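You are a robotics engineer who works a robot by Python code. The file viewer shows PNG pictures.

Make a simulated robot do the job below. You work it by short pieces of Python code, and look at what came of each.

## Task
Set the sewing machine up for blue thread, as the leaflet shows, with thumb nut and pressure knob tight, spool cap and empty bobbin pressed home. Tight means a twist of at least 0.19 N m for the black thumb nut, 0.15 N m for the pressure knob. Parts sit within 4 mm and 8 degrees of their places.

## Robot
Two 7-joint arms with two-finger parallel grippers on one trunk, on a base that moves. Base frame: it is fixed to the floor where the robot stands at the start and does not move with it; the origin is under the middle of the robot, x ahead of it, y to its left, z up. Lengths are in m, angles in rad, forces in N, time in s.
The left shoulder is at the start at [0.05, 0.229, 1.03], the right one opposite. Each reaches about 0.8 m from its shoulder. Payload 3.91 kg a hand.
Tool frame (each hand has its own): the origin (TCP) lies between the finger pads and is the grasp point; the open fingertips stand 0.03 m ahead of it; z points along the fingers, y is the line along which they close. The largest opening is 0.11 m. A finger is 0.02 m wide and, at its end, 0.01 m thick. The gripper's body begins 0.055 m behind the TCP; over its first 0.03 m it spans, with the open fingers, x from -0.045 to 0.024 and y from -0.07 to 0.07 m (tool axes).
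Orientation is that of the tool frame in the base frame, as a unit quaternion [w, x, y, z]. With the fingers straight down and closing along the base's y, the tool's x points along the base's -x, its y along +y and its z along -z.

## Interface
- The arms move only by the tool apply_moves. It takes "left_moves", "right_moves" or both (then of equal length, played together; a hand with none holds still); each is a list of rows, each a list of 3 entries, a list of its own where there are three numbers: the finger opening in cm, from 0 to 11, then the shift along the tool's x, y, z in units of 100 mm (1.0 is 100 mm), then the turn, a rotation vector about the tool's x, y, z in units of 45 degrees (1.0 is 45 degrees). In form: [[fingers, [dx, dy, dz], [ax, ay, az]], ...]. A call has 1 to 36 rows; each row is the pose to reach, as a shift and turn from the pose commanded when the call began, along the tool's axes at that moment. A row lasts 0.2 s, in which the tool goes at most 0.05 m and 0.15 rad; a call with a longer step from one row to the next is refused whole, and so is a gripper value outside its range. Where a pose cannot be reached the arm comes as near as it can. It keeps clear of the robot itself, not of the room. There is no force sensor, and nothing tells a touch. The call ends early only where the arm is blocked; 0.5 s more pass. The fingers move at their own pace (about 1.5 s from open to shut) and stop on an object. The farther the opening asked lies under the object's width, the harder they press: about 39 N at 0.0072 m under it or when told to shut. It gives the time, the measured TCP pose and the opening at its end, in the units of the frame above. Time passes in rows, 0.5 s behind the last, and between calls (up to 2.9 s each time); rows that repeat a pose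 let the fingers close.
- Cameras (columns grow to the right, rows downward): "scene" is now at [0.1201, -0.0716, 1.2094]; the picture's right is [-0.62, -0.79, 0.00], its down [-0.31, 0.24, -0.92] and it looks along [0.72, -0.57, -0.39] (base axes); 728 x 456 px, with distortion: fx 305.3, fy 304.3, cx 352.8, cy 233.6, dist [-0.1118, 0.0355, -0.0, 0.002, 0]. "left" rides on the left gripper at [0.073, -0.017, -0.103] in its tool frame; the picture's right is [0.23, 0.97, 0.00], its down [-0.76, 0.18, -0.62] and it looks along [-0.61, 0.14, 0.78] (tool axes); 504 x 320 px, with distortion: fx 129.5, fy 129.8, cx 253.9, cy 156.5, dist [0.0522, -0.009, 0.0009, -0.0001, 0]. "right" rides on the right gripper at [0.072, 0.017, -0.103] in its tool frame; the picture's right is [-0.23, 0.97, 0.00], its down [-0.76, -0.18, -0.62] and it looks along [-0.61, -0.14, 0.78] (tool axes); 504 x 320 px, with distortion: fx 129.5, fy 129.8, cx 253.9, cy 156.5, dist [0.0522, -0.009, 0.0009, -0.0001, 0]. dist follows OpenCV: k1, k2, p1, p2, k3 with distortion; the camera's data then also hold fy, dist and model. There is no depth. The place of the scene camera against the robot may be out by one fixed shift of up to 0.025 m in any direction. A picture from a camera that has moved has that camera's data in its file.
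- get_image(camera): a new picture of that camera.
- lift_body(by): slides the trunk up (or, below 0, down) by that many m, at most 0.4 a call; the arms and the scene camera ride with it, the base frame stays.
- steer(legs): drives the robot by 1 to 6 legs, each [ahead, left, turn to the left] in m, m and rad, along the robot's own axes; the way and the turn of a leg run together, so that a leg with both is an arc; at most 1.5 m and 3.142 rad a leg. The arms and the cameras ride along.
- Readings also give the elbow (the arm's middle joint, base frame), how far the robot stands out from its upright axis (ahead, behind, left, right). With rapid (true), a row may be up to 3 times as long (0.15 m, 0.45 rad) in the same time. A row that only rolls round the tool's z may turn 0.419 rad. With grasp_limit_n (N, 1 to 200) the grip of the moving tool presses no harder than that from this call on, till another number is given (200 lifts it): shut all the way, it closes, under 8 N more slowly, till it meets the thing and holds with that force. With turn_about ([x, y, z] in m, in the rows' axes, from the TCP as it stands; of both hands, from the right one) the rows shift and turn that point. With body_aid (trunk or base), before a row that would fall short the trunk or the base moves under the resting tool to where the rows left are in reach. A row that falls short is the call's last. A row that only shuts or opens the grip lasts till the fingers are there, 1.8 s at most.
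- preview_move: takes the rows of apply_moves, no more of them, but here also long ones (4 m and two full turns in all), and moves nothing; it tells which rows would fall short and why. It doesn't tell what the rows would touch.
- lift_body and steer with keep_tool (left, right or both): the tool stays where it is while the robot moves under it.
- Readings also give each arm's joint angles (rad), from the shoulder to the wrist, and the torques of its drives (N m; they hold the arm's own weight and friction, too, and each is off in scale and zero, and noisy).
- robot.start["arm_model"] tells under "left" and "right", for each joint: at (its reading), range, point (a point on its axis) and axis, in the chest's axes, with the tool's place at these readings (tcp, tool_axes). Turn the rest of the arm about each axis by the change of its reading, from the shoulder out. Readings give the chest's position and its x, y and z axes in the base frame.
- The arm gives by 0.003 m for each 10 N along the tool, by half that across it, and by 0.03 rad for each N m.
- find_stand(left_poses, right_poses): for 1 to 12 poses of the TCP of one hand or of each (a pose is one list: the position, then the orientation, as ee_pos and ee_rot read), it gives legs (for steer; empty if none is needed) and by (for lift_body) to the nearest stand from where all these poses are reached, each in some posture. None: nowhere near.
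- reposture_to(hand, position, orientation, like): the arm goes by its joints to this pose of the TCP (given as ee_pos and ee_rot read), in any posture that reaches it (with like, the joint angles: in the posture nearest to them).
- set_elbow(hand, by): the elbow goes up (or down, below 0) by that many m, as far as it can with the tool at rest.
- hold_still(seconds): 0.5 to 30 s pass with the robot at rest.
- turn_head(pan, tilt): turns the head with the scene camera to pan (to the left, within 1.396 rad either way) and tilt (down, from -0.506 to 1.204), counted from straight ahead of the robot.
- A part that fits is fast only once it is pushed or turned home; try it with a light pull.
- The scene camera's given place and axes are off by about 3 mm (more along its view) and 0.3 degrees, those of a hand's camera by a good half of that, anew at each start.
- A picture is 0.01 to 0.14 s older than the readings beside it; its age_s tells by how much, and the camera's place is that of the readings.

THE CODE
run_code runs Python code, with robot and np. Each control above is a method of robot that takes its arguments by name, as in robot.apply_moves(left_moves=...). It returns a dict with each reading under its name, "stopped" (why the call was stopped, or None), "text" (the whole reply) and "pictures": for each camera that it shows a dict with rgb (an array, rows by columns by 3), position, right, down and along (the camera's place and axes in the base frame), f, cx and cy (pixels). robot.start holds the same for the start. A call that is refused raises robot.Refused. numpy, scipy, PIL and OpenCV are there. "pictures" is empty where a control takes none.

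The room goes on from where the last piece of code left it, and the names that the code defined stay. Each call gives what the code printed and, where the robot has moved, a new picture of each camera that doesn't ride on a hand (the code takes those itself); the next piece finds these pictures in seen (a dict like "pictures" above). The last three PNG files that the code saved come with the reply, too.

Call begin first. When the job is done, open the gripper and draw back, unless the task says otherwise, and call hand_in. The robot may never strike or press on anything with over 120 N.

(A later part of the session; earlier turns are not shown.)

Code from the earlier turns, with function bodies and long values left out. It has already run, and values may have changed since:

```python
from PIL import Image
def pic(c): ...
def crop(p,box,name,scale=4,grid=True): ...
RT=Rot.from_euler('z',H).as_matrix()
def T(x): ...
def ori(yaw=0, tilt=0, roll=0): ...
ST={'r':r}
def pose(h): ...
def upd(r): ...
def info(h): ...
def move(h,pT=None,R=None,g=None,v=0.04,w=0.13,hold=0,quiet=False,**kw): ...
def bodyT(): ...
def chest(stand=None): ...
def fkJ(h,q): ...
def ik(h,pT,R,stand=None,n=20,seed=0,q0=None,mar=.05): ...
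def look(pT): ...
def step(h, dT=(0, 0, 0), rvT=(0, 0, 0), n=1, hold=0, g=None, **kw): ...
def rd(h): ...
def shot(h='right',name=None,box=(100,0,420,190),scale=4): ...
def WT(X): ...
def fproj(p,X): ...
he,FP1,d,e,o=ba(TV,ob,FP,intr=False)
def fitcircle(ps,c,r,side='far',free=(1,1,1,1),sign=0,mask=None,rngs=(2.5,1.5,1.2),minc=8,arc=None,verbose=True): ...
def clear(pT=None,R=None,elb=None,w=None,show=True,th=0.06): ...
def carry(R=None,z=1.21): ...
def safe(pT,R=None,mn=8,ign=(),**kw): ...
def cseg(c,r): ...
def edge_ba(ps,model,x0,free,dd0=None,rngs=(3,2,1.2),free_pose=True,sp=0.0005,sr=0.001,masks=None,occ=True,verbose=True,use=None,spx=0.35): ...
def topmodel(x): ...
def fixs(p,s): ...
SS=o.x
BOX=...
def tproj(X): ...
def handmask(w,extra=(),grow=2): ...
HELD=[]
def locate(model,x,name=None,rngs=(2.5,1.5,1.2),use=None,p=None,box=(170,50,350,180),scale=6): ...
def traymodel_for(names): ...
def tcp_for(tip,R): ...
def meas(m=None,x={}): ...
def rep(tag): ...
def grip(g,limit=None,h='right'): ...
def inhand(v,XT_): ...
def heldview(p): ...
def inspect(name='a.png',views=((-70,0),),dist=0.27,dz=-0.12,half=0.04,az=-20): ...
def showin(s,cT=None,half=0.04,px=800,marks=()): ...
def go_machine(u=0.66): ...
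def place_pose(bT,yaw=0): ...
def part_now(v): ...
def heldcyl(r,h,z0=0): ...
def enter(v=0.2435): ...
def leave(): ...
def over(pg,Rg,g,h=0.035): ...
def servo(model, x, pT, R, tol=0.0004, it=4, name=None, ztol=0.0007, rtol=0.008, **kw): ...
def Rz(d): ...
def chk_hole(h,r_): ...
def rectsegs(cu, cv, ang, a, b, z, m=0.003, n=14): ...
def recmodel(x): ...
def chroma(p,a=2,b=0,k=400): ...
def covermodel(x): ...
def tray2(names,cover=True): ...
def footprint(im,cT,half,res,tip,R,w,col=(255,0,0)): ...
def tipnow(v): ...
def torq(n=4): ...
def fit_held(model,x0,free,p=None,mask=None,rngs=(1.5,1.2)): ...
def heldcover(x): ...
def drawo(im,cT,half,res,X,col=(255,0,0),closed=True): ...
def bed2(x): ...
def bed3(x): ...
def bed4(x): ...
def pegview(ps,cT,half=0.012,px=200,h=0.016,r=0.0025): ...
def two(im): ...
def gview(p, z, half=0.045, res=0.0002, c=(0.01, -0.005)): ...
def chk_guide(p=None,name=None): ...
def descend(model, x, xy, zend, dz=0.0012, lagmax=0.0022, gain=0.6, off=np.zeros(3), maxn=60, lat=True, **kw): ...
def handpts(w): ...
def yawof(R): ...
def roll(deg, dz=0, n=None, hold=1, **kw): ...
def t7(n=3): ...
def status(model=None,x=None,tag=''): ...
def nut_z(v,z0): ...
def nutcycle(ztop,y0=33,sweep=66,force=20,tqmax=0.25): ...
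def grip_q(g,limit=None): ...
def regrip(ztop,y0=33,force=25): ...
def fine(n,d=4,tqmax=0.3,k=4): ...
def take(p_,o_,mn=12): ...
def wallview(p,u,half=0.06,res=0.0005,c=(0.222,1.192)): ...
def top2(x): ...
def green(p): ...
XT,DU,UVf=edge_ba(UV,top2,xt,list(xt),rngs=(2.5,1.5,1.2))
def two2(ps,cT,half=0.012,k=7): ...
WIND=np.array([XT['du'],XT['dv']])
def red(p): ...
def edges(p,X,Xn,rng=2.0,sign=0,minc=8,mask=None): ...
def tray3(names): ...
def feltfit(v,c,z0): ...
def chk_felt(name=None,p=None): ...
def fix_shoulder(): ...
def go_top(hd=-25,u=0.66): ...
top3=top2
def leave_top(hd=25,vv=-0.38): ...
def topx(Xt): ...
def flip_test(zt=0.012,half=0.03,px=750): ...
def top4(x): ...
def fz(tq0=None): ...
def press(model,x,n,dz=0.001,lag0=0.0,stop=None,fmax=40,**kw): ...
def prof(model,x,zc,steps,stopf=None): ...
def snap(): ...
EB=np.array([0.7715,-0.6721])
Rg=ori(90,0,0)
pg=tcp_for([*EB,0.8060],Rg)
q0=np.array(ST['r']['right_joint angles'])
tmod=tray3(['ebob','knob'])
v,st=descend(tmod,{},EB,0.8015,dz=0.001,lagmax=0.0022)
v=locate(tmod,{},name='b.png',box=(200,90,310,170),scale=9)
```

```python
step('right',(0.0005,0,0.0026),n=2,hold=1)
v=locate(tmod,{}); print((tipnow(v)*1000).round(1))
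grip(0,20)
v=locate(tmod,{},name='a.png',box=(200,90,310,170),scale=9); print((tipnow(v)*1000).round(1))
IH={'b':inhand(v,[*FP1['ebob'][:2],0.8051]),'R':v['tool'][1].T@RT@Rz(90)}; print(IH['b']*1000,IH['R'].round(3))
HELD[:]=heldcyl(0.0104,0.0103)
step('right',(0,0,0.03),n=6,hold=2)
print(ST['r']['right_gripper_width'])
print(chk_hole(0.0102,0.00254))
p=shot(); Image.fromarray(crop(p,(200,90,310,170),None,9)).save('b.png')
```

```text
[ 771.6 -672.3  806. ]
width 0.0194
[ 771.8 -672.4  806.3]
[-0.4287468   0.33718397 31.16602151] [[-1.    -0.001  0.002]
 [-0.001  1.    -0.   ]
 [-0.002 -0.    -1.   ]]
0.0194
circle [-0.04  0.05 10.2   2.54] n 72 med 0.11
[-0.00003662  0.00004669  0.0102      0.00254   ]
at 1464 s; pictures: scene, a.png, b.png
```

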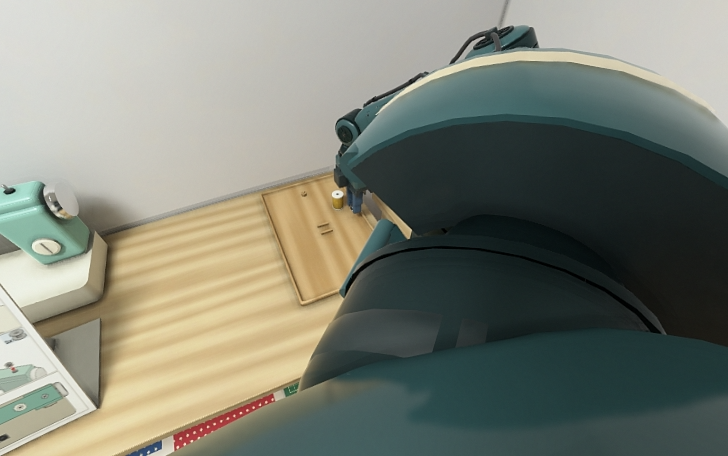

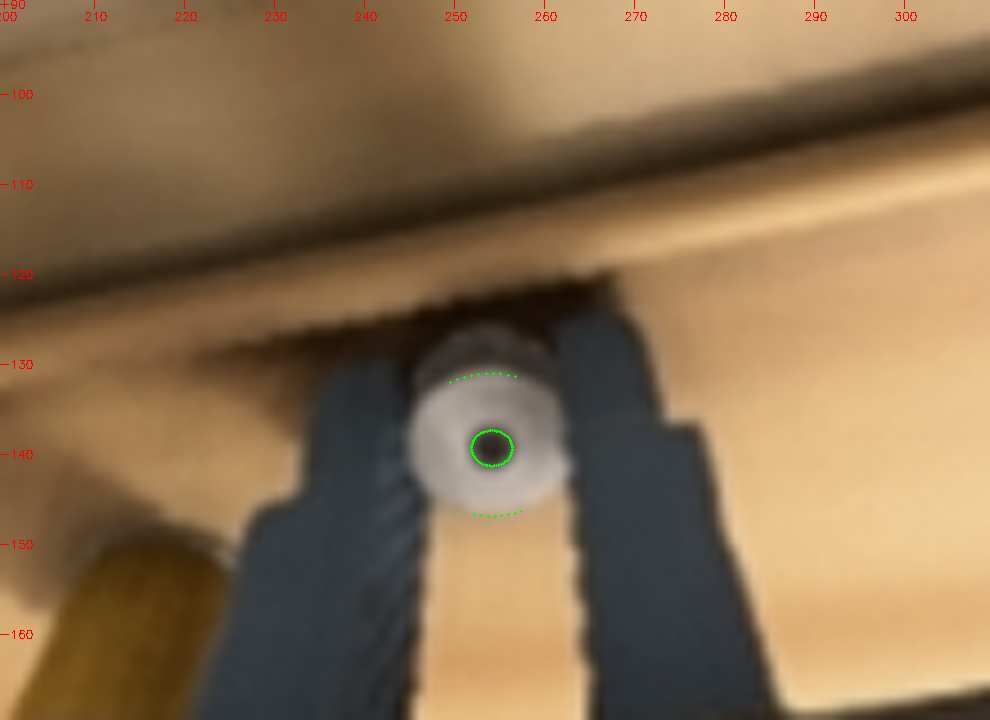

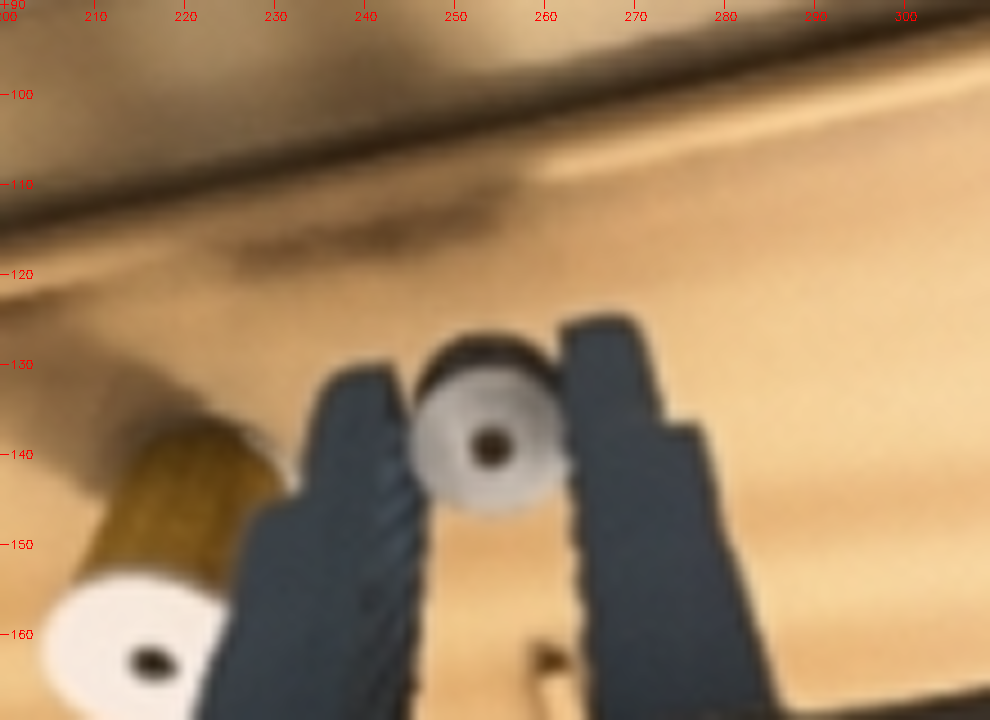

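```python
P,_=pose('right'); q=T(P)
move('right',[q[0]-0.03,q[1]+0.03,1.0],ori(60,0,0),quiet=True)
upd(robot.lift_body(by=0.06)); info('right')
carry(ori(45,0,0)); print(bodyT())
print(chk_hole(0.0102,0.00254),ST['r']['right_gripper_width'])
```

```text
right T [ 0.7397 -0.6441  1.0457] z [ 0.003  0.003 -1.   ] y [-0.868  0.497 -0.001] w 0.0194 q [ 1.71  1.79 -1.83  1.76  1.52 -1.46 -0.38] elb [ 0.494 -0.812  1.269]
off by 0.0054 0.006
right T [ 0.6722 -0.4615  1.2114] z [-0.003 -0.002 -1.   ] y [-0.704  0.71   0.001] w 0.0194 q [ 1.93  1.39 -1.57  1.98  1.78 -1.87  0.53] elb [ 0.581 -0.734  1.311]
(array([ 0.148, -0.402]), np.float64(39.9), 1.2833)
circle [ 0.09 -0.18 10.2   2.54] n 72 med 0.124
[ 0.00008648 -0.00018328  0.0102      0.00254   ] 0.0194
at 1468 s; pictures: scene
```

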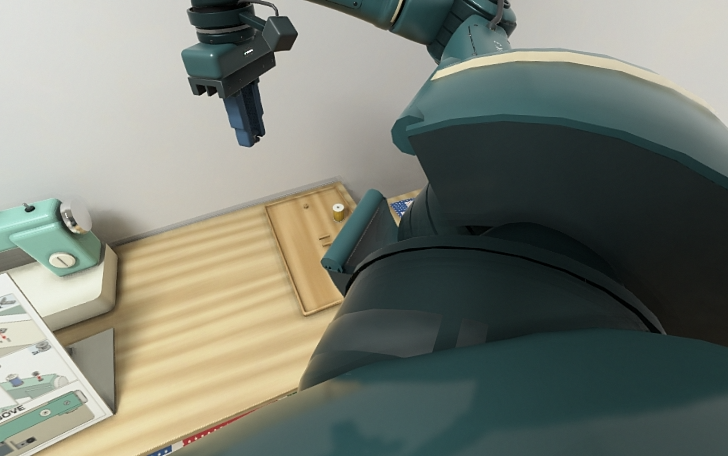

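```python
c,C=chest(); p=c+C@np.array([0.33,-0.41,0]); p[2]=1.21
move('right',p,ori(50,0,0))
go_top(hd=-18); look([0.92,0.02,1.06])
print(chk_hole(0.0102,0.00254),ST['r']['right_gripper_width'])
```

```text
right T [ 0.6637 -0.509   1.2096] z [-0.001  0.002 -1.   ] y [-0.765  0.644  0.002] w 0.0194 q [ 1.94  1.54 -1.54  2.04  1.77 -1.92  0.36] elb [ 0.552 -0.767  1.294]
body (array([ 0.106, -0.381]), np.float64(24.9), 1.2829) [0.377, 0.295, 0.439, 0.598]
body (array([0.106, 0.762]), np.float64(-18.0), 1.2833) [0.376, 0.295, 0.439, 0.598]
body (array([0.657, 0.741]), np.float64(-18.3), 1.283) [0.376, 0.295, 0.439, 0.598]
body (array([0.661, 0.729]), np.float64(-18.6), 1.2835) [0.377, 0.295, 0.438, 0.599]
right T [0.8423 0.2367 1.2098] z [-0.     0.002 -1.   ] y [0.149 0.989 0.002] w 0.0194 q [ 1.94  1.54 -1.54  2.04  1.77 -1.92  0.37] elb [0.563 0.196 1.296]
clear mm {}
circle [-0.15 -0.23 10.2   2.54] n 72 med 0.043
[-0.00015175 -0.0002254   0.0102      0.00254   ] 0.0194
at 1488 s; pictures: scene
```

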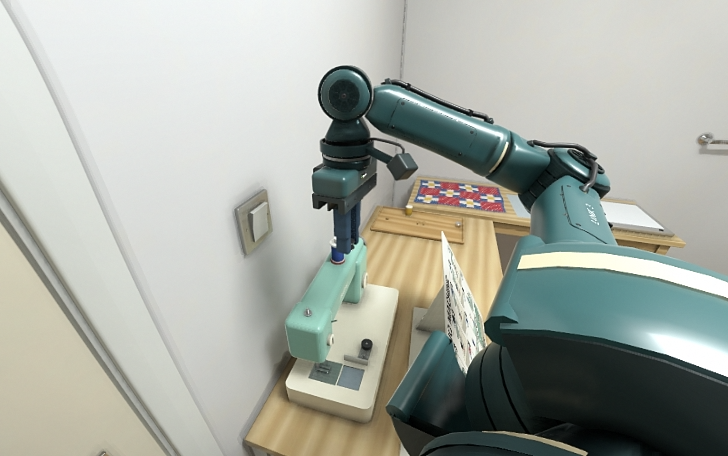

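```python
R0=ori(0,0,0)
safe([0.90,0.02,1.17],R0,quiet=True)
safe([0.9206,-0.0152,1.13],R0,hold=1); clear()
v=locate(top3,XT,name='a.png',box=(170,40,370,180),scale=6); print(v['dd'])
```

```text
right T [ 0.9199 -0.0159  1.1285] z [-0.003  0.006 -1.   ] y [0.    1.    0.006] w 0.0194 q [ 1.68  1.08 -1.64  0.69  1.59 -1.63 -0.71] elb [0.706 0.193 1.298]
clear mm {'wall': 32, 'fore_wall': 56}
[ 0.00011078  0.00067834 -0.00098267  0.00009102  0.00017089  0.00049258]
at 1491 s; pictures: scene, a.png
```

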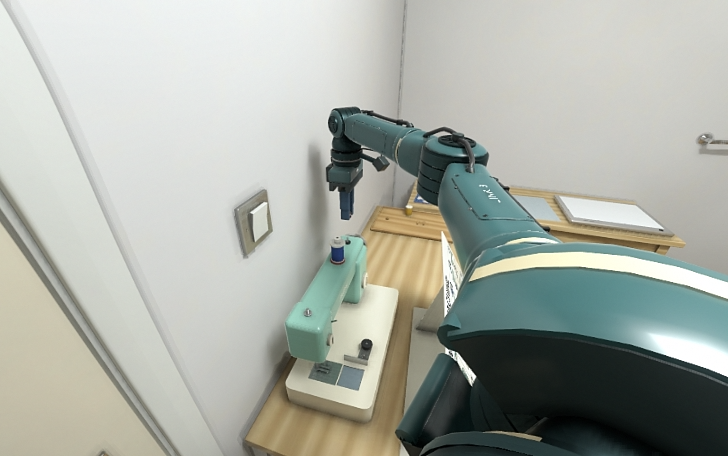

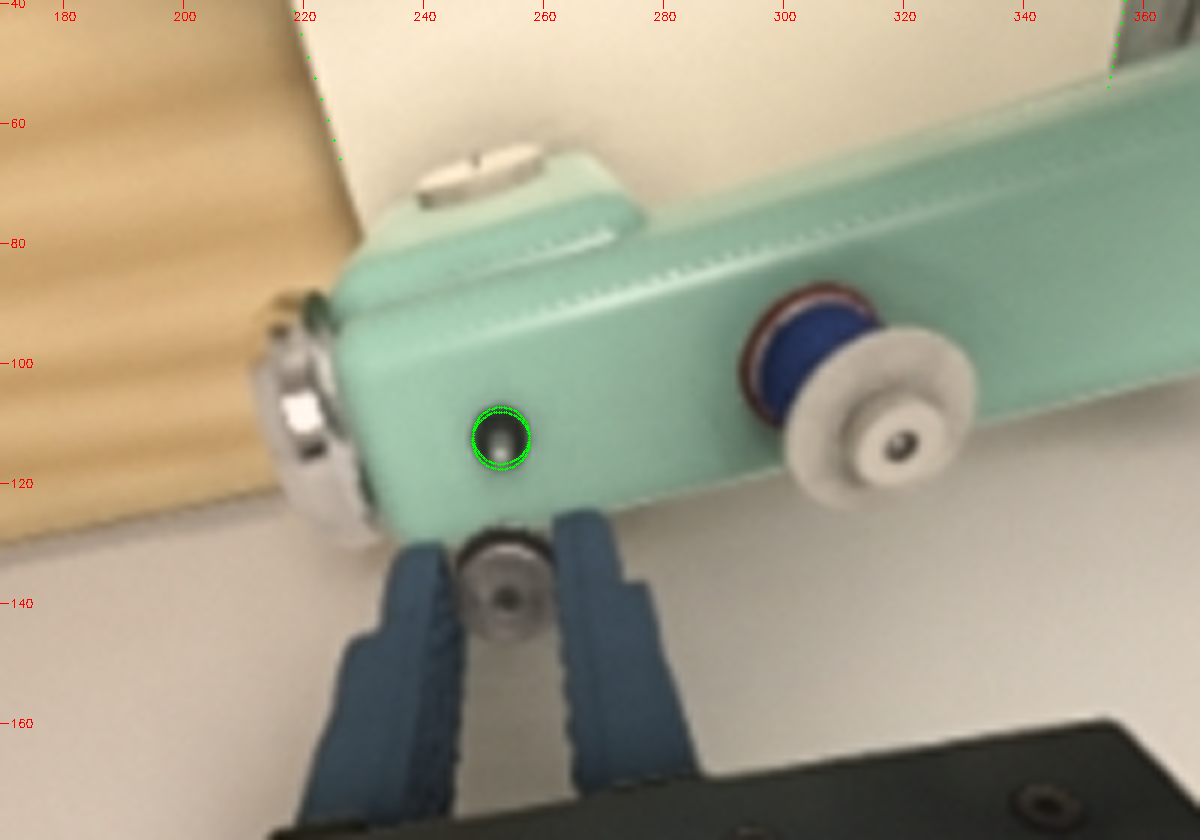

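```python
WV=[shot()]
for p in ([0.9206,-0.0152,1.105],[0.9206,-0.030,1.095],[0.885,-0.0152,1.085],[0.9206,-0.0152,1.092]):
    safe(p,R0,hold=1,quiet=True); WV.append(shot())
def top5(x):
    C=top2(x)
    C['feltb']=(*cseg([x['fu'],x['fv'],x['dzb']],x['fr']),1,'near',10)
    return C
X5=dict(XT,fu=0.92025,fv=0.0643,fr=0.017)
Ms=[handmask(p['w'],HELD) for p in WV]
X5,dd,vs=edge_ba(WV,top5,X5,['fu','fv','fr'],masks=Ms)
print((dd[:,:3]*1000).round(1))
v=locate(top5,X5,name='a.png',box=(200,70,360,180),scale=7); print((part_now(v)[0]*1000).round(1))
```

```text
{'fu': (np.float64(920.44), np.float64(0.12)), 'fv': (np.float64(64.77), np.float64(0.11)), 'fr': (np.float64(16.91), np.float64(0.1))}
med res 0.115 n [260, 241, 144, 263, 200]
[[ 0.1  0.7 -0.9]
 [ 0.8  0.4 -0.6]
 [ 0.1  0.5 -0. ]
 [ 0.3  0.8  0.1]
 [-0.1  1.2 -1.3]]
[ 921.1  -13.6 1061.8]
at 1495 s; pictures: scene, a.png
```

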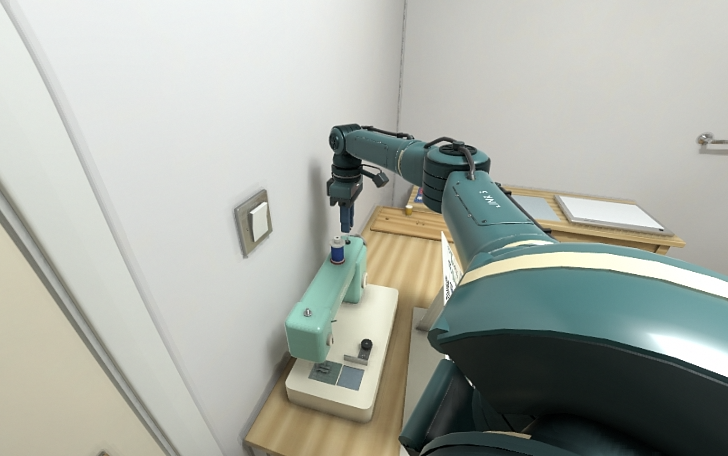

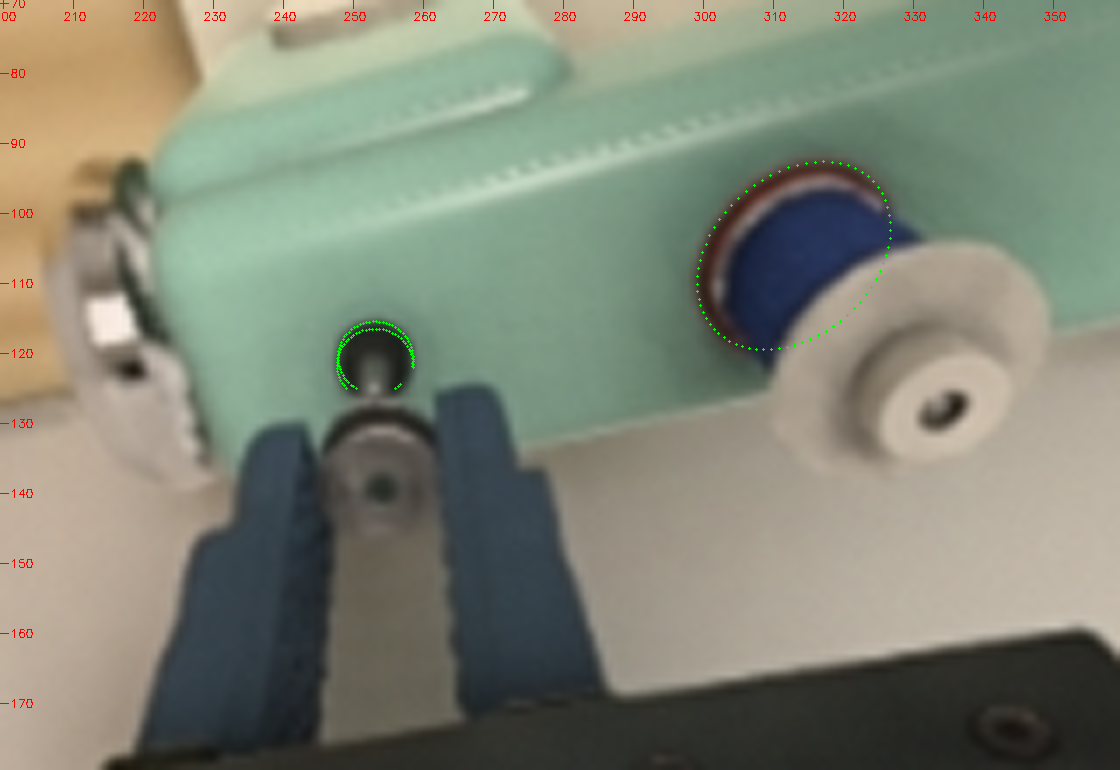

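```python
IH['b'][1]=0.00022
pT,R=place_pose([*WIND,1.0435],0)
safe(pT+[0,-0.001,0.002],R,hold=1,quiet=True)
v=servo(top5,X5,pT,R,tol=0.0003,it=5); print((part_now(v)[0]*1000).round(1),part_now(v)[1].round(4))
v=locate(top5,X5,name='a.png',box=(200,70,360,180),scale=7)
TQ0=torq(3)
v,st=descend(top5,X5,WIND,1.0250,dz=0.0011,lagmax=0.0026); print(st,'F %.1f'%fz())
zc=part_now(v)[0][2]-ST['lag']
v=locate(top5,X5,name='b.png',box=(210,100,300,165),scale=11)
```

```text
err mm [ 0.78  0.36 -1.06] mrad [-3.3 -2.4  0.6] corr [0.2 0.6 0.1]
 err mm [ 1.13 -0.44  0.14] mrad [-3.1 -2.7 -0.1] corr [ 0.3 -0.2 -0.3]
 err mm [-0.25  0.24  0.61] mrad [-3.9 -3.9  1.5] corr [-0.9  1.4 -0.6]
 err mm [0.88 0.63 0.33] mrad [-3.4 -3.   1.3] corr [ 0.1 -0.1 -0.2]
 err mm [ 0.11  0.27 -0.82] mrad [-2.7 -2.2  1.3] corr [ 0.1 -0.2 -0.5]
[ 920.5  -15.4 1044.3] [ 0.0022 -0.0027  1.    ]
1044.3(-0.0,0.3|0.0) 1042.9(-1.0,-0.1|-0.3) 1041.4(0.6,0.4|-0.7) 1040.0(0.6,0.5|-1.0) 1039.0(-0.2,-0.9|-0.9) 1038.2(-0.5,0.2|-0.6) 1037.5(-0.3,0.1|-0.2) 1036.3(-0.1,0.3|-0.3) 1034.3(-0.5,-0.1|-1.2) 1033.7(-0.2,0.1|-0.7) 1033.0(-0.2,0.1|-0.3) 1032.5(0.0,-0.1|0.3) 1030.9(0.1,-0.1|-0.2) 1029.7(0.1,0.1|-0.3) 1028.9(-0.0,-0.2|-0.0) 1028.2(0.1,0.1|0.4) 1027.4(0.2,0.2|0.7) 1025.9(0.1,0.1|0.4) 1026.0(0.1,0.1|1.3)
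False F 6.7
at 1508 s; pictures: scene, a.png, b.png
```

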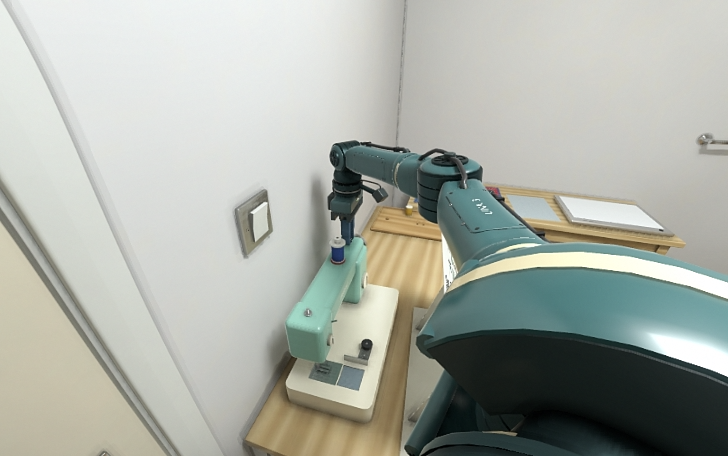

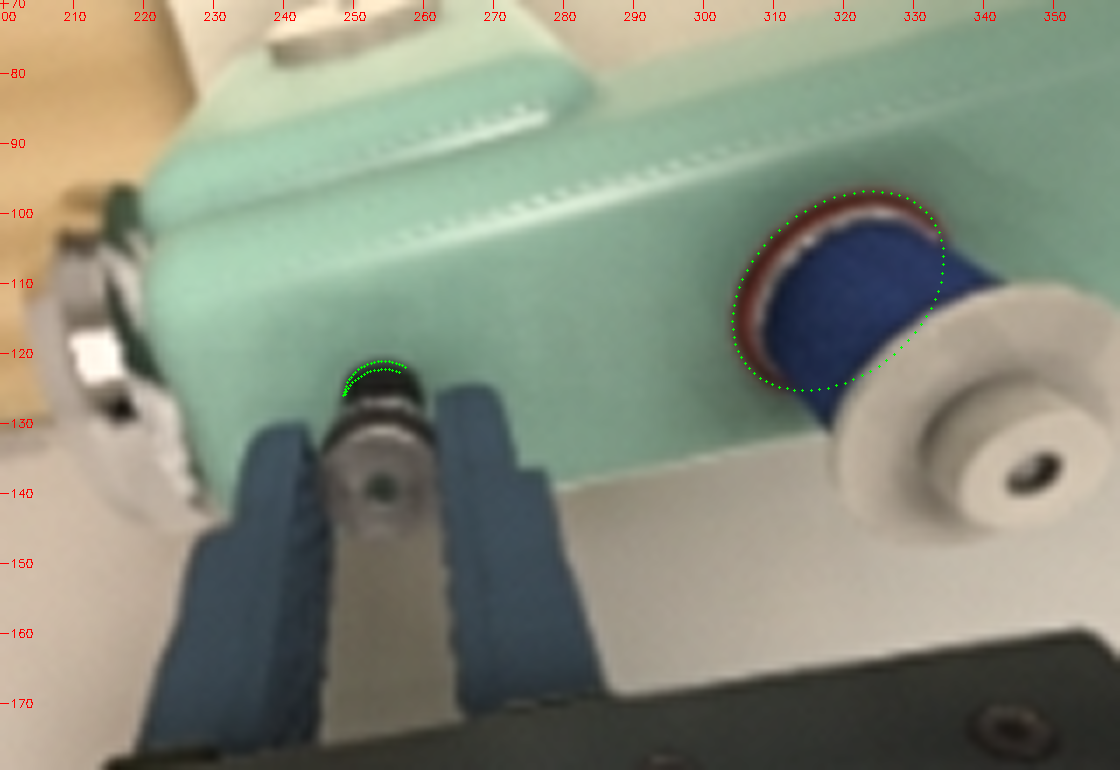

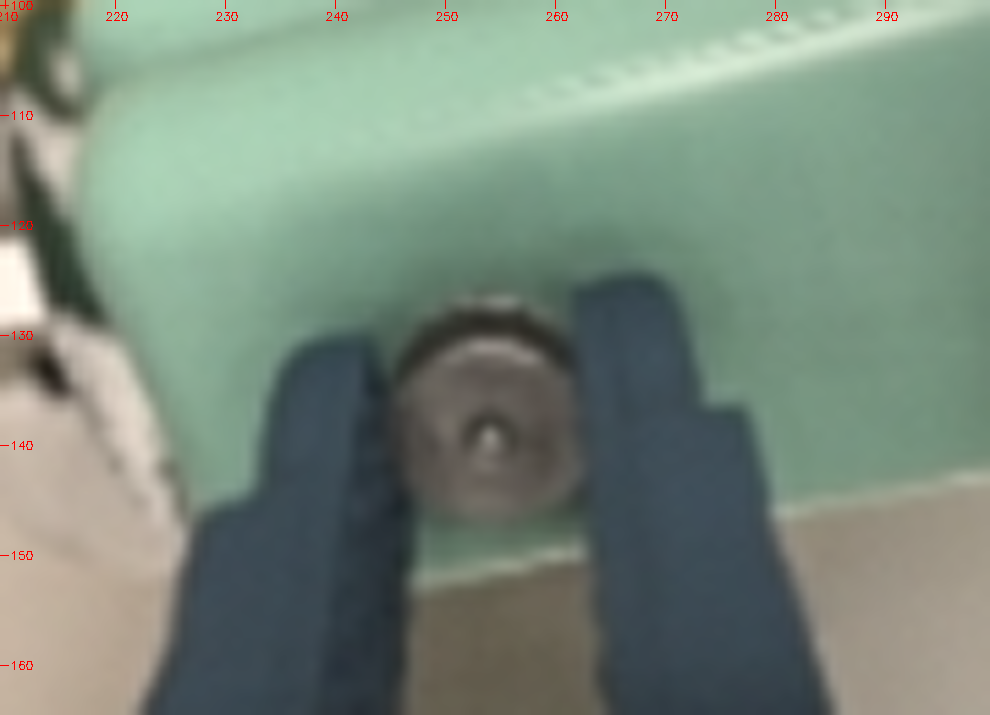

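```python
grip(0,32)
zc=prof(top5,X5,zc,[-0.002]*8,lambda b,zc,f:b[2]-zc>0.0125 or b[2]<1.0245 or f>26)
upd(robot.hold_still(seconds=1.0))
zb=part_now(locate(top5,X5))[0][2]
up=zb-0.0022-zc; step('right',(0,0,up),n=10,hold=2); zc+=up
print('up'); zc=prof(top5,X5,zc,[0.0007]*8,lambda b,zc,f:b[2]>zb+0.0018 or b[2]-zc<-0.0019)
v=locate(top5,X5,name='b.png',box=(210,100,300,165),scale=11)
```

```text
width 0.0194
[ 921.1  -15.5 1025.6] cmd 1022.7 lag 2.9 F 9.6
[ 921.   -15.5 1025.8] cmd 1020.7 lag 5.1 F 11.5
[ 921.2  -15.5 1025.7] cmd 1018.7 lag 7.0 F 15.5
[ 921.1  -15.6 1025.7] cmd 1016.7 lag 9.0 F 18.8
[ 920.9  -15.5 1024.1] cmd 1014.7 lag 9.4 F 20.0
up
[ 920.9  -15.5 1024.1] cmd 1022.6 lag 1.5 F 5.4
[ 920.9  -15.4 1024.1] cmd 1023.3 lag 0.8 F 6.3
[ 920.9  -15.4 1024.1] cmd 1024.0 lag 0.1 F 4.7
[ 920.8  -15.4 1024.2] cmd 1024.7 lag -0.5 F 2.7
[ 920.6  -15.5 1024.4] cmd 1025.4 lag -1.0 F 1.7
[ 920.8  -15.4 1024.2] cmd 1026.1 lag -1.9 F -0.3
[ 920.7  -15.4 1024.3] cmd 1026.8 lag -2.5 F -1.3
at 1519 s; pictures: scene, b.png
```

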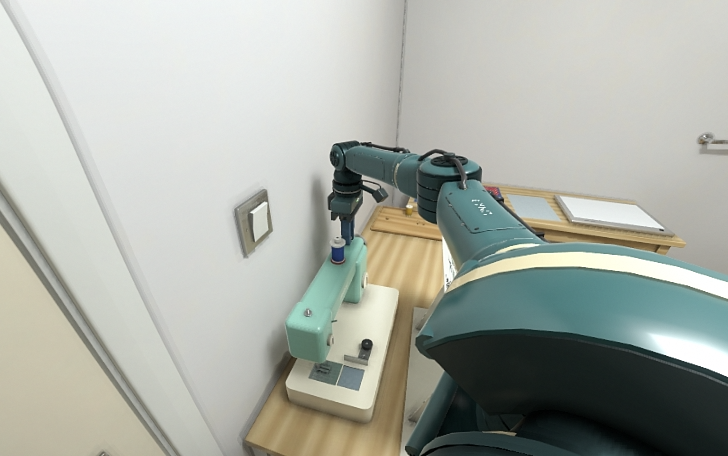

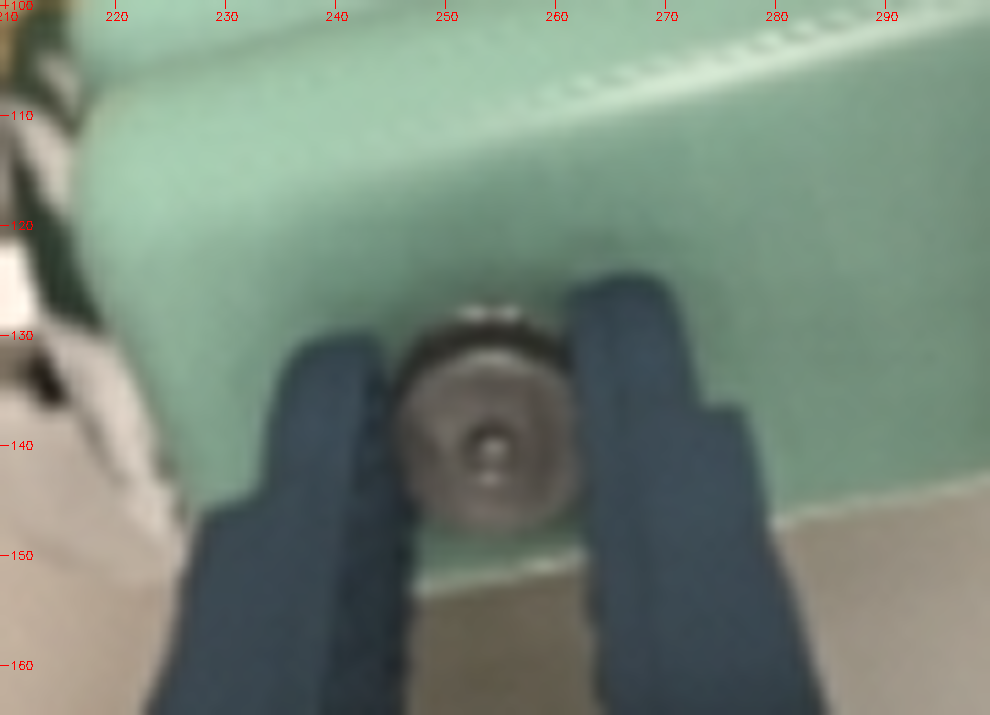

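```python
zc=prof(top5,X5,zc,[-0.001,-0.001,-0.001,-0.001])
grip(3.1)
print('free up'); zc=prof(top5,X5,zc,[0.0007]*9)
step('right',(0,0,0.03),n=6,hold=1); HELD[:]=[]
v=locate(top5,X5,name='a.png',box=(200,70,360,180),scale=7); print((tipnow(v)*1000).round(1))
s=fixs(pic('scene'),SS); uv=fproj(s,WT(np.array([[*WIND,1.04]])))[0]; x0,y0=int(uv[0])-30,int(uv[1])-25
Image.fromarray(crop(s,(x0,y0,x0+55,y0+55),None,16)).save('b.png')
```

```text
[ 920.8  -15.5 1024.4] cmd 1025.8 lag -1.4 F 0.9
[ 920.7  -15.5 1024.4] cmd 1024.8 lag -0.4 F 1.8
[ 920.7  -15.5 1024.5] cmd 1023.8 lag 0.6 F 4.9
[ 920.8  -15.5 1024.4] cmd 1022.8 lag 1.5 F 5.9
width 0.0307
free up
[ 920.   -14.8 1022.8] cmd 1023.5 lag -0.8 F 0.1
[ 920.3  -14.8 1023.8] cmd 1024.2 lag -0.4 F -1.0
[ 919.1  -15.1 1024.8] cmd 1024.9 lag -0.1 F 1.0
[ 919.5  -15.1 1024.4] cmd 1025.6 lag -1.3 F 0.2
[ 919.8  -14.8 1025.2] cmd 1026.3 lag -1.2 F -0.6
[ 919.6  -15.  1026.4] cmd 1027.0 lag -0.6 F -0.7
[ 920.6  -14.7 1027.2] cmd 1027.7 lag -0.5 F -1.0
[ 919.7  -15.  1027.2] cmd 1028.4 lag -1.2 F 0.1
[ 919.4  -13.9 1029. ] cmd 1029.1 lag -0.1 F -0.8
[ 919.2  -14.9 1059. ]
at 1529 s; pictures: scene, a.png, b.png
```

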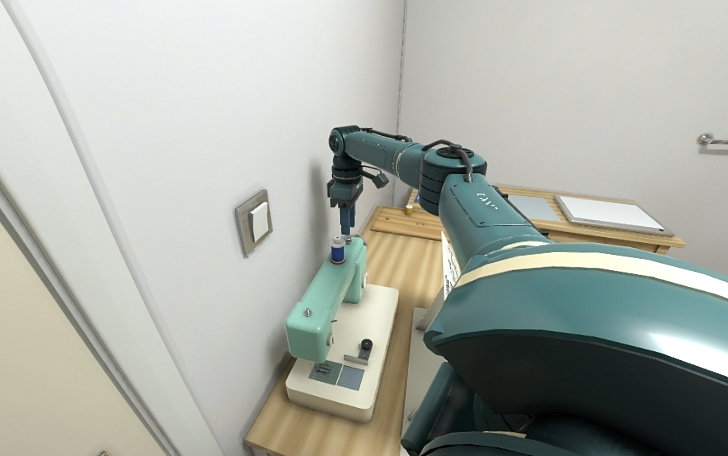

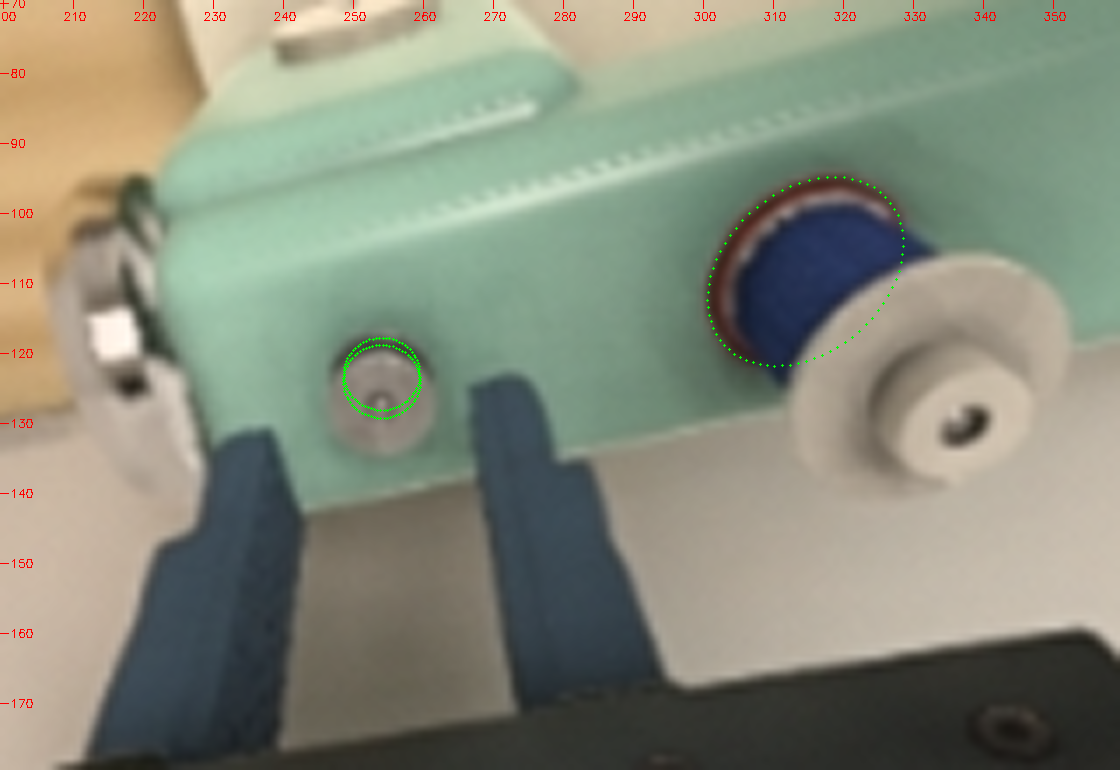

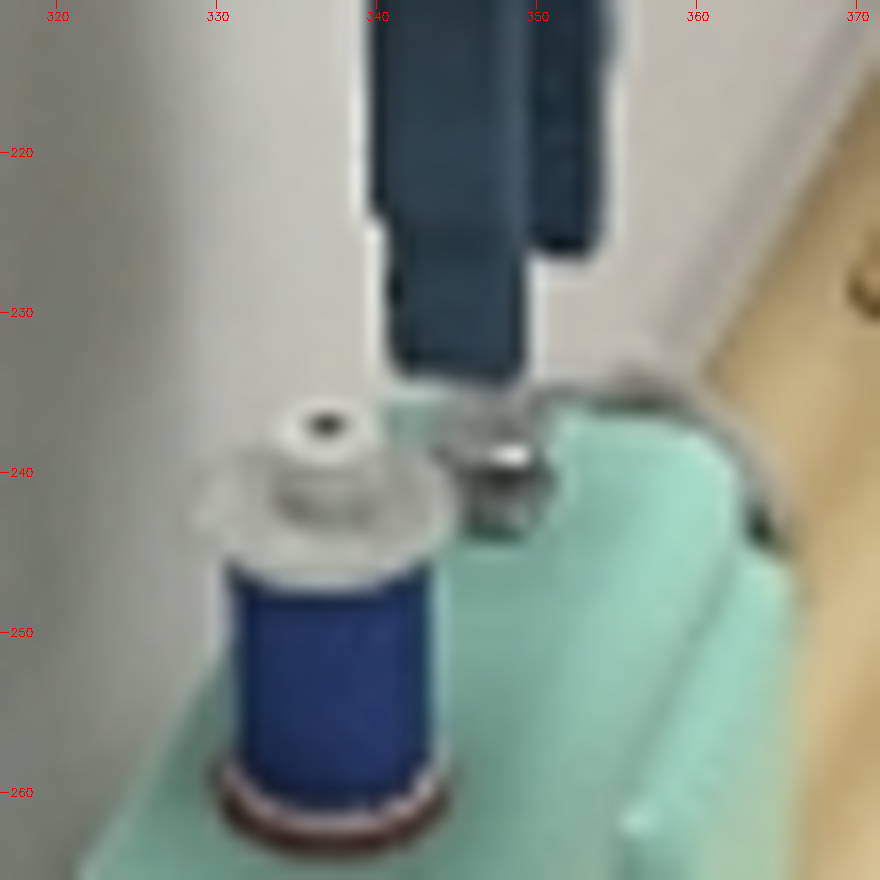

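```python
def top6(x):
    C=top5(x); C.pop('wind'); C.pop('windb'); return C
v=locate(top6,X5)
print(fitcircle([v],[*WIND,1.036],0.0102,'far',free=(0,0,1,0),mask=handmask(v['w'],grow=1),sign=0))
safe(tcp_for([0.9212,-0.0154,1.040],R0),R0,hold=1,quiet=True)
HELD[:]=heldcyl(0.0104,0.0103)
IH={'b':np.array([0,0.00022,0.03]),'R':R0.T@RT}
v,st=descend(top6,X5,WIND,1.0250,dz=0.002,lagmax=0.0028)
v=servo(top6,X5,tcp_for([WIND[0],WIND[1]-0.0002,1.0248],R0),R0,tol=0.0003,it=5)
TQ0=torq(4); z0=part_now(locate(top6,X5))[0]; print((z0*1000).round(1))
grip(0,35)
v=locate(top6,X5,name='b.png',box=(210,100,300,165),scale=11); print((part_now(v)[0]*1000).round(1),'F %.1f'%fz())
zc=z0[2]; zb=part_now(v)[0][2]
zc=prof(top6,X5,zc,[0.0005]*14,lambda b,zc,f:b[2]>zb+0.0022)
v=locate(top6,X5,name='a.png',box=(210,100,300,165),scale=11)
```

```text
circle [ 920.56  -15.16 1036.54   10.2 ] n 22 med 0.094
[ 0.9205616  -0.01516014  1.03653571  0.0102    ]
1038.6(-1.1,0.3|0.0) 1037.3(-1.2,-0.4|0.7) 1034.3(-0.0,-0.1|-0.3) 1033.1(0.2,0.1|0.5) 1031.1(0.3,-1.0|0.5) 1028.7(0.1,-0.0|0.1) 1026.8(0.4,-0.0|0.1) 1024.8(0.4,-0.0|0.1)
 err mm [0.42 0.02 0.  ] mrad [-3.1 -0.7  1.4] corr [ 0.3  0.8 -0.3]
 err mm [ 0.29 -0.03 -0.06] mrad [-2.8 -0.5  1.4] corr [ 0.3  0.9 -0.3]
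[ 920.3  -15.2 1025. ]
width 0.0192
[ 920.2  -15.5 1025. ] F 0.3
[ 920.2  -15.5 1024.9] cmd 1025.5 lag -0.6 F -5.6
[ 920.2  -15.5 1025. ] cmd 1026.0 lag -1.0 F -4.7
[ 920.9  -15.2 1028. ] cmd 1026.5 lag 1.6 F 0.0
at 1539 s; pictures: scene, b.png, a.png
```

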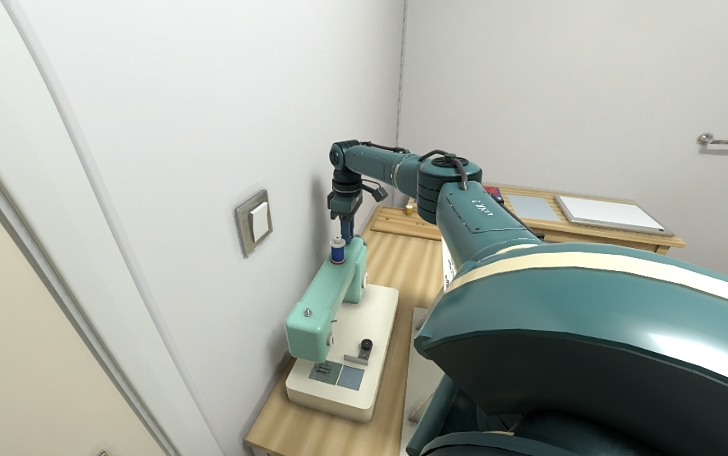

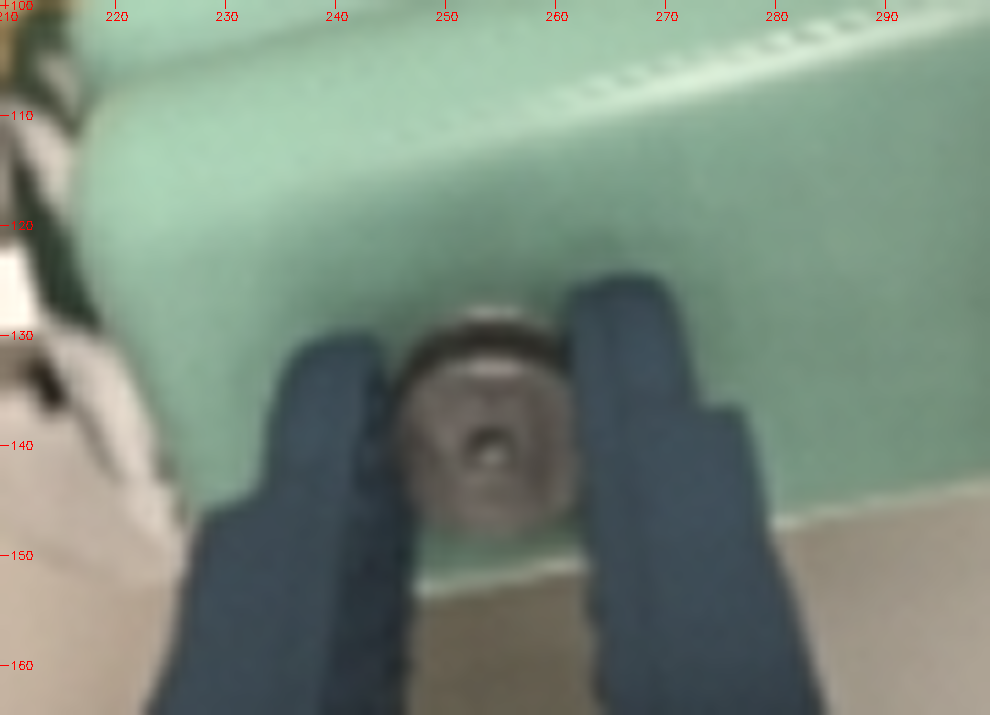

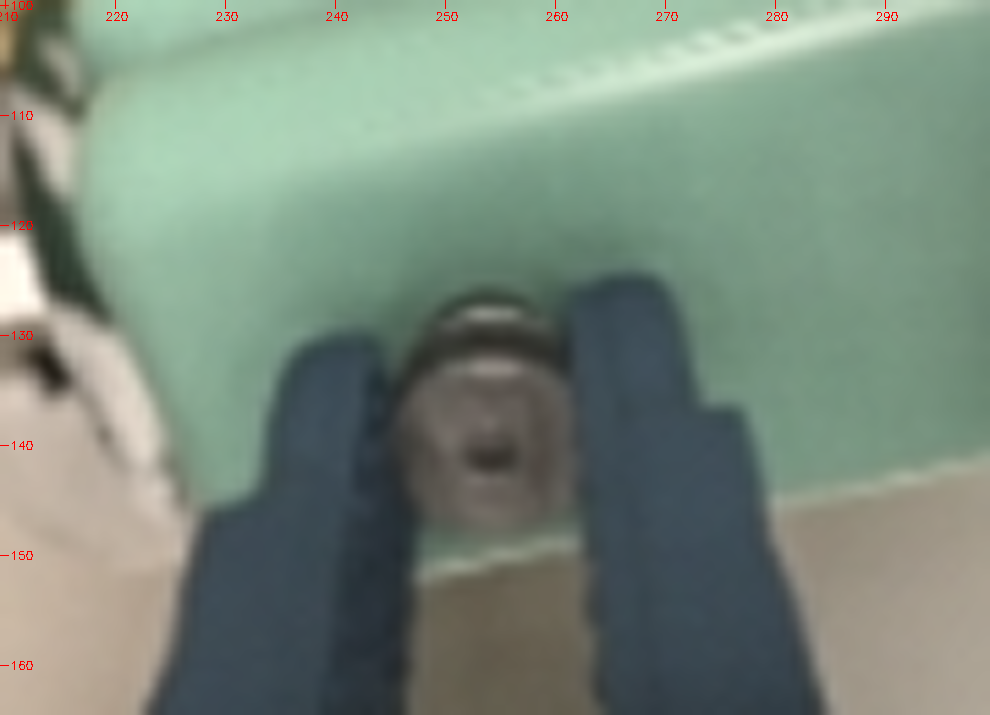

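```python
WT_=np.array([0.92025,-0.01545])
step('right',(0,0,0.024),n=7,hold=1)
pT,R=place_pose([*WT_,1.0430],0)
step('right',(0,0,-0.008),n=3,hold=1)
v=servo(top5,X5,pT,R,tol=0.0003,it=5); print((part_now(v)[0]*1000).round(1),part_now(v)[1].round(4))
v,st=descend(top5,X5,WT_,1.0320,dz=0.0011,lagmax=0.0026); print(st)
if not st:
    TQ0=torq(4)
    v,st=descend(top6,X5,WT_,1.0240,dz=0.0011,lagmax=0.0026); print(st,'F %.1f'%fz())
    zc=part_now(v)[0][2]-ST['lag']
    if part_now(v)[0][2]<1.0262:
        zc=prof(top6,X5,zc,[-0.002]*8,lambda b,zc,f:b[2]-zc>0.0135 or b[2]<1.0237 or f>24)
        upd(robot.hold_still(seconds=1.0))
v=locate(top6,X5,name='b.png',box=(210,100,300,165),scale=11)
```

```text
err mm [-0.84 -0.48  0.74] mrad [-3.1 -0.6  0.4] corr [ 0.  -0.1 -0. ]
 err mm [ 0.13 -0.17 -0.56] mrad [-2.5  0.2  0.5] corr [ 0.4  0.2 -0.2]
[ 920.1  -15.3 1043.6] [-0.0002 -0.0025  1.    ]
1043.6(0.2,-0.1|0.0) 1042.2(0.2,-0.2|-0.3) 1041.0(0.2,-0.0|-0.5) 1040.0(-1.3,0.6|-0.3) 1038.9(-0.3,0.9|-0.3) 1038.0(-0.1,-0.0|-0.1) 1037.0(0.2,-1.2|-0.0) 1036.0(0.1,0.0|0.1) 1034.9(0.3,0.1|0.1) 1033.5(0.2,-0.0|-0.2) 1032.4(-0.6,-0.2|-0.2) 1030.9(0.3,-0.1|-0.8)
False
1031.0(-0.2,-0.2|0.0) 1030.2(0.5,-0.0|0.3) 1029.5(0.6,0.1|0.6) 1028.5(0.1,0.5|0.7) 1026.1(-0.6,0.2|-0.5) 1025.4(-0.5,0.1|-0.1) 1024.9(0.0,-0.0|0.4) 1024.8(0.1,-0.0|1.1)
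False F 2.9
[ 920.1  -15.5 1024.9] cmd 1021.7 lag 3.2 F 7.3
[ 920.4  -15.4 1024.7] cmd 1019.7 lag 5.0 F 11.6
[ 920.4  -15.4 1024.7] cmd 1017.7 lag 7.0 F 13.1
[ 920.4  -15.4 1024.6] cmd 1015.7 lag 8.9 F 16.6
[ 920.3  -15.5 1024.8] cmd 1013.7 lag 11.1 F 20.6
[ 920.4  -15.5 1024.6] cmd 1011.7 lag 12.9 F 26.8
at 1557 s; pictures: scene, b.png
```

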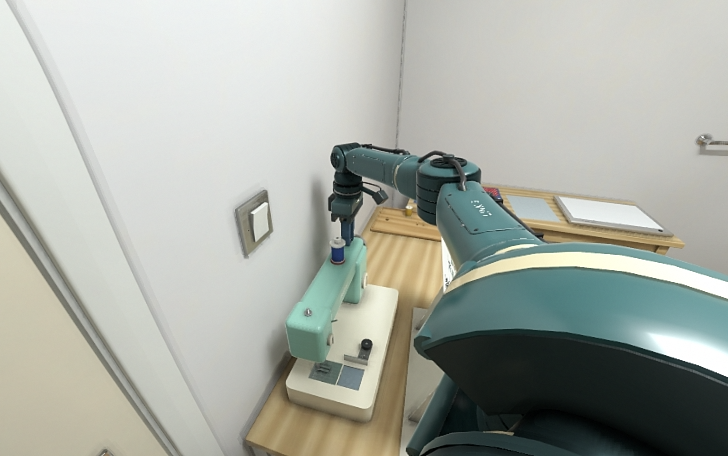

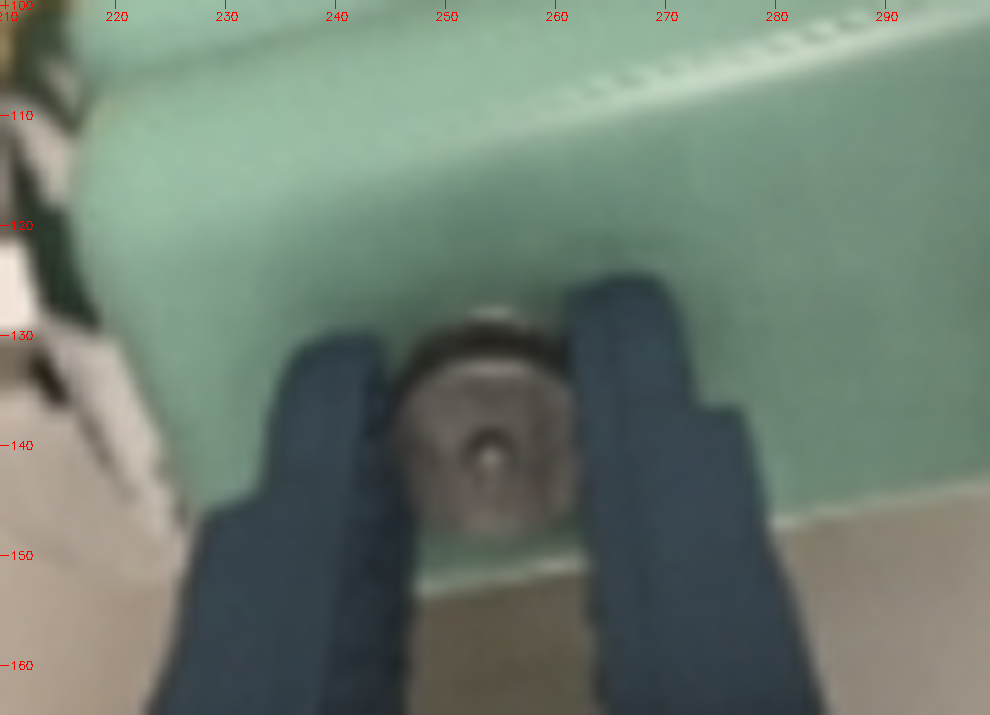

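```python
up=1.0220-zc; step('right',(0,0,up),n=10,hold=2); zc+=up
for k in range(12):
    step('right',(0,0,0.0006),hold=1); zc+=0.0006
    tq=torq(4); q=np.array(ST['r']['right_joint angles']); j=fkJ('right',q)[3][2]; f=-(j@(tq-TQ0))/(j@j)
    v=locate(top6,X5); b=part_now(v)[0]; print((b*1000).round(1),'cmd %.1f lag %.1f F %.1f'%(zc*1000,(b[2]-zc)*1000,f))
    if b[2]>1.0262 or f<-2.8 or b[2]-zc<-0.0024: break
```

```text
[ 920.2  -15.5 1024.5] cmd 1022.6 lag 1.9 F 4.4
[ 920.2  -15.4 1024.6] cmd 1023.2 lag 1.4 F 3.5
[ 920.2  -15.5 1024.6] cmd 1023.8 lag 0.8 F 0.5
[ 920.2  -15.5 1024.6] cmd 1024.4 lag 0.2 F -0.2
[ 920.2  -15.4 1024.6] cmd 1025.0 lag -0.4 F -0.9
[ 920.2  -15.4 1024.6] cmd 1025.6 lag -1.0 F -0.7
[ 920.2  -15.4 1024.7] cmd 1026.2 lag -1.5 F -3.3
at 1572 s; pictures: scene
```

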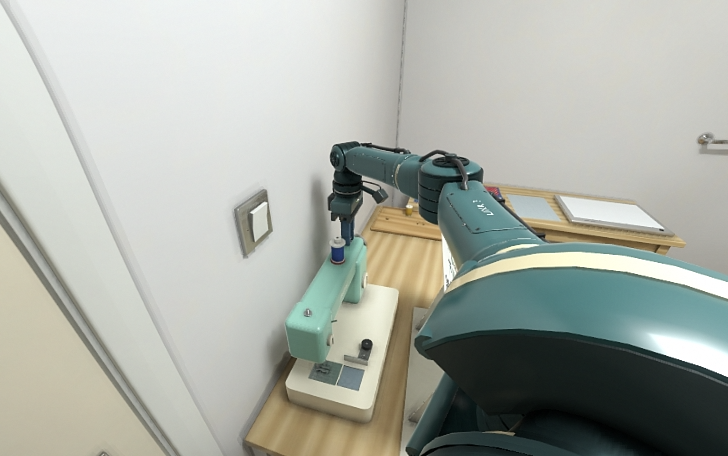

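```python
zc=prof(top6,X5,zc,[-0.001,-0.001,-0.0006])
grip(3.2)
step('right',(0,0,0.035),n=7,hold=1); HELD[:]=[]
v=locate(top6,X5,name='a.png',box=(200,70,360,180),scale=7); print((tipnow(v)*1000).round(1))
print(fitcircle([v],[*WIND,1.036],0.0102,'far',free=(0,0,1,0),mask=handmask(v['w'],grow=1),sign=0))
BOX['ebob']=([0.909,-0.027,1.02],[0.932,-0.004,1.039])
safe([0.9206,-0.0152,1.16],quiet=True,ign=('pin','ebob'))
safe([0.88,0.10,1.19],ori(-10,0,0),quiet=True); clear()
c,C=chest(); p=c+C@np.array([0.33,-0.41,0]); p[2]=1.21; safe(p,ori(-10,0,0)); clear()
```

```text
[ 920.2  -15.4 1024.7] cmd 1025.2 lag -0.5 F -3.6
[ 920.2  -15.5 1024.7] cmd 1024.2 lag 0.5 F 0.1
[ 920.2  -15.5 1024.6] cmd 1023.6 lag 1.0 F -0.4
width 0.0326
[ 920.   -15.7 1058.3]
circle [ 920.56  -15.16 1036.64   10.2 ] n 26 med 0.108
[ 0.9205616  -0.01516014  1.03664344  0.0102    ]
clear mm {}
right T [0.8408 0.2373 1.2113] z [-0.002  0.002 -1.   ] y [0.173 0.985 0.001] w 0.0326 q [ 1.85  1.54 -1.44  2.05  1.78 -1.93  0.4 ] elb [0.563 0.194 1.294]
clear mm {}
at 1580 s; pictures: scene, a.png
```

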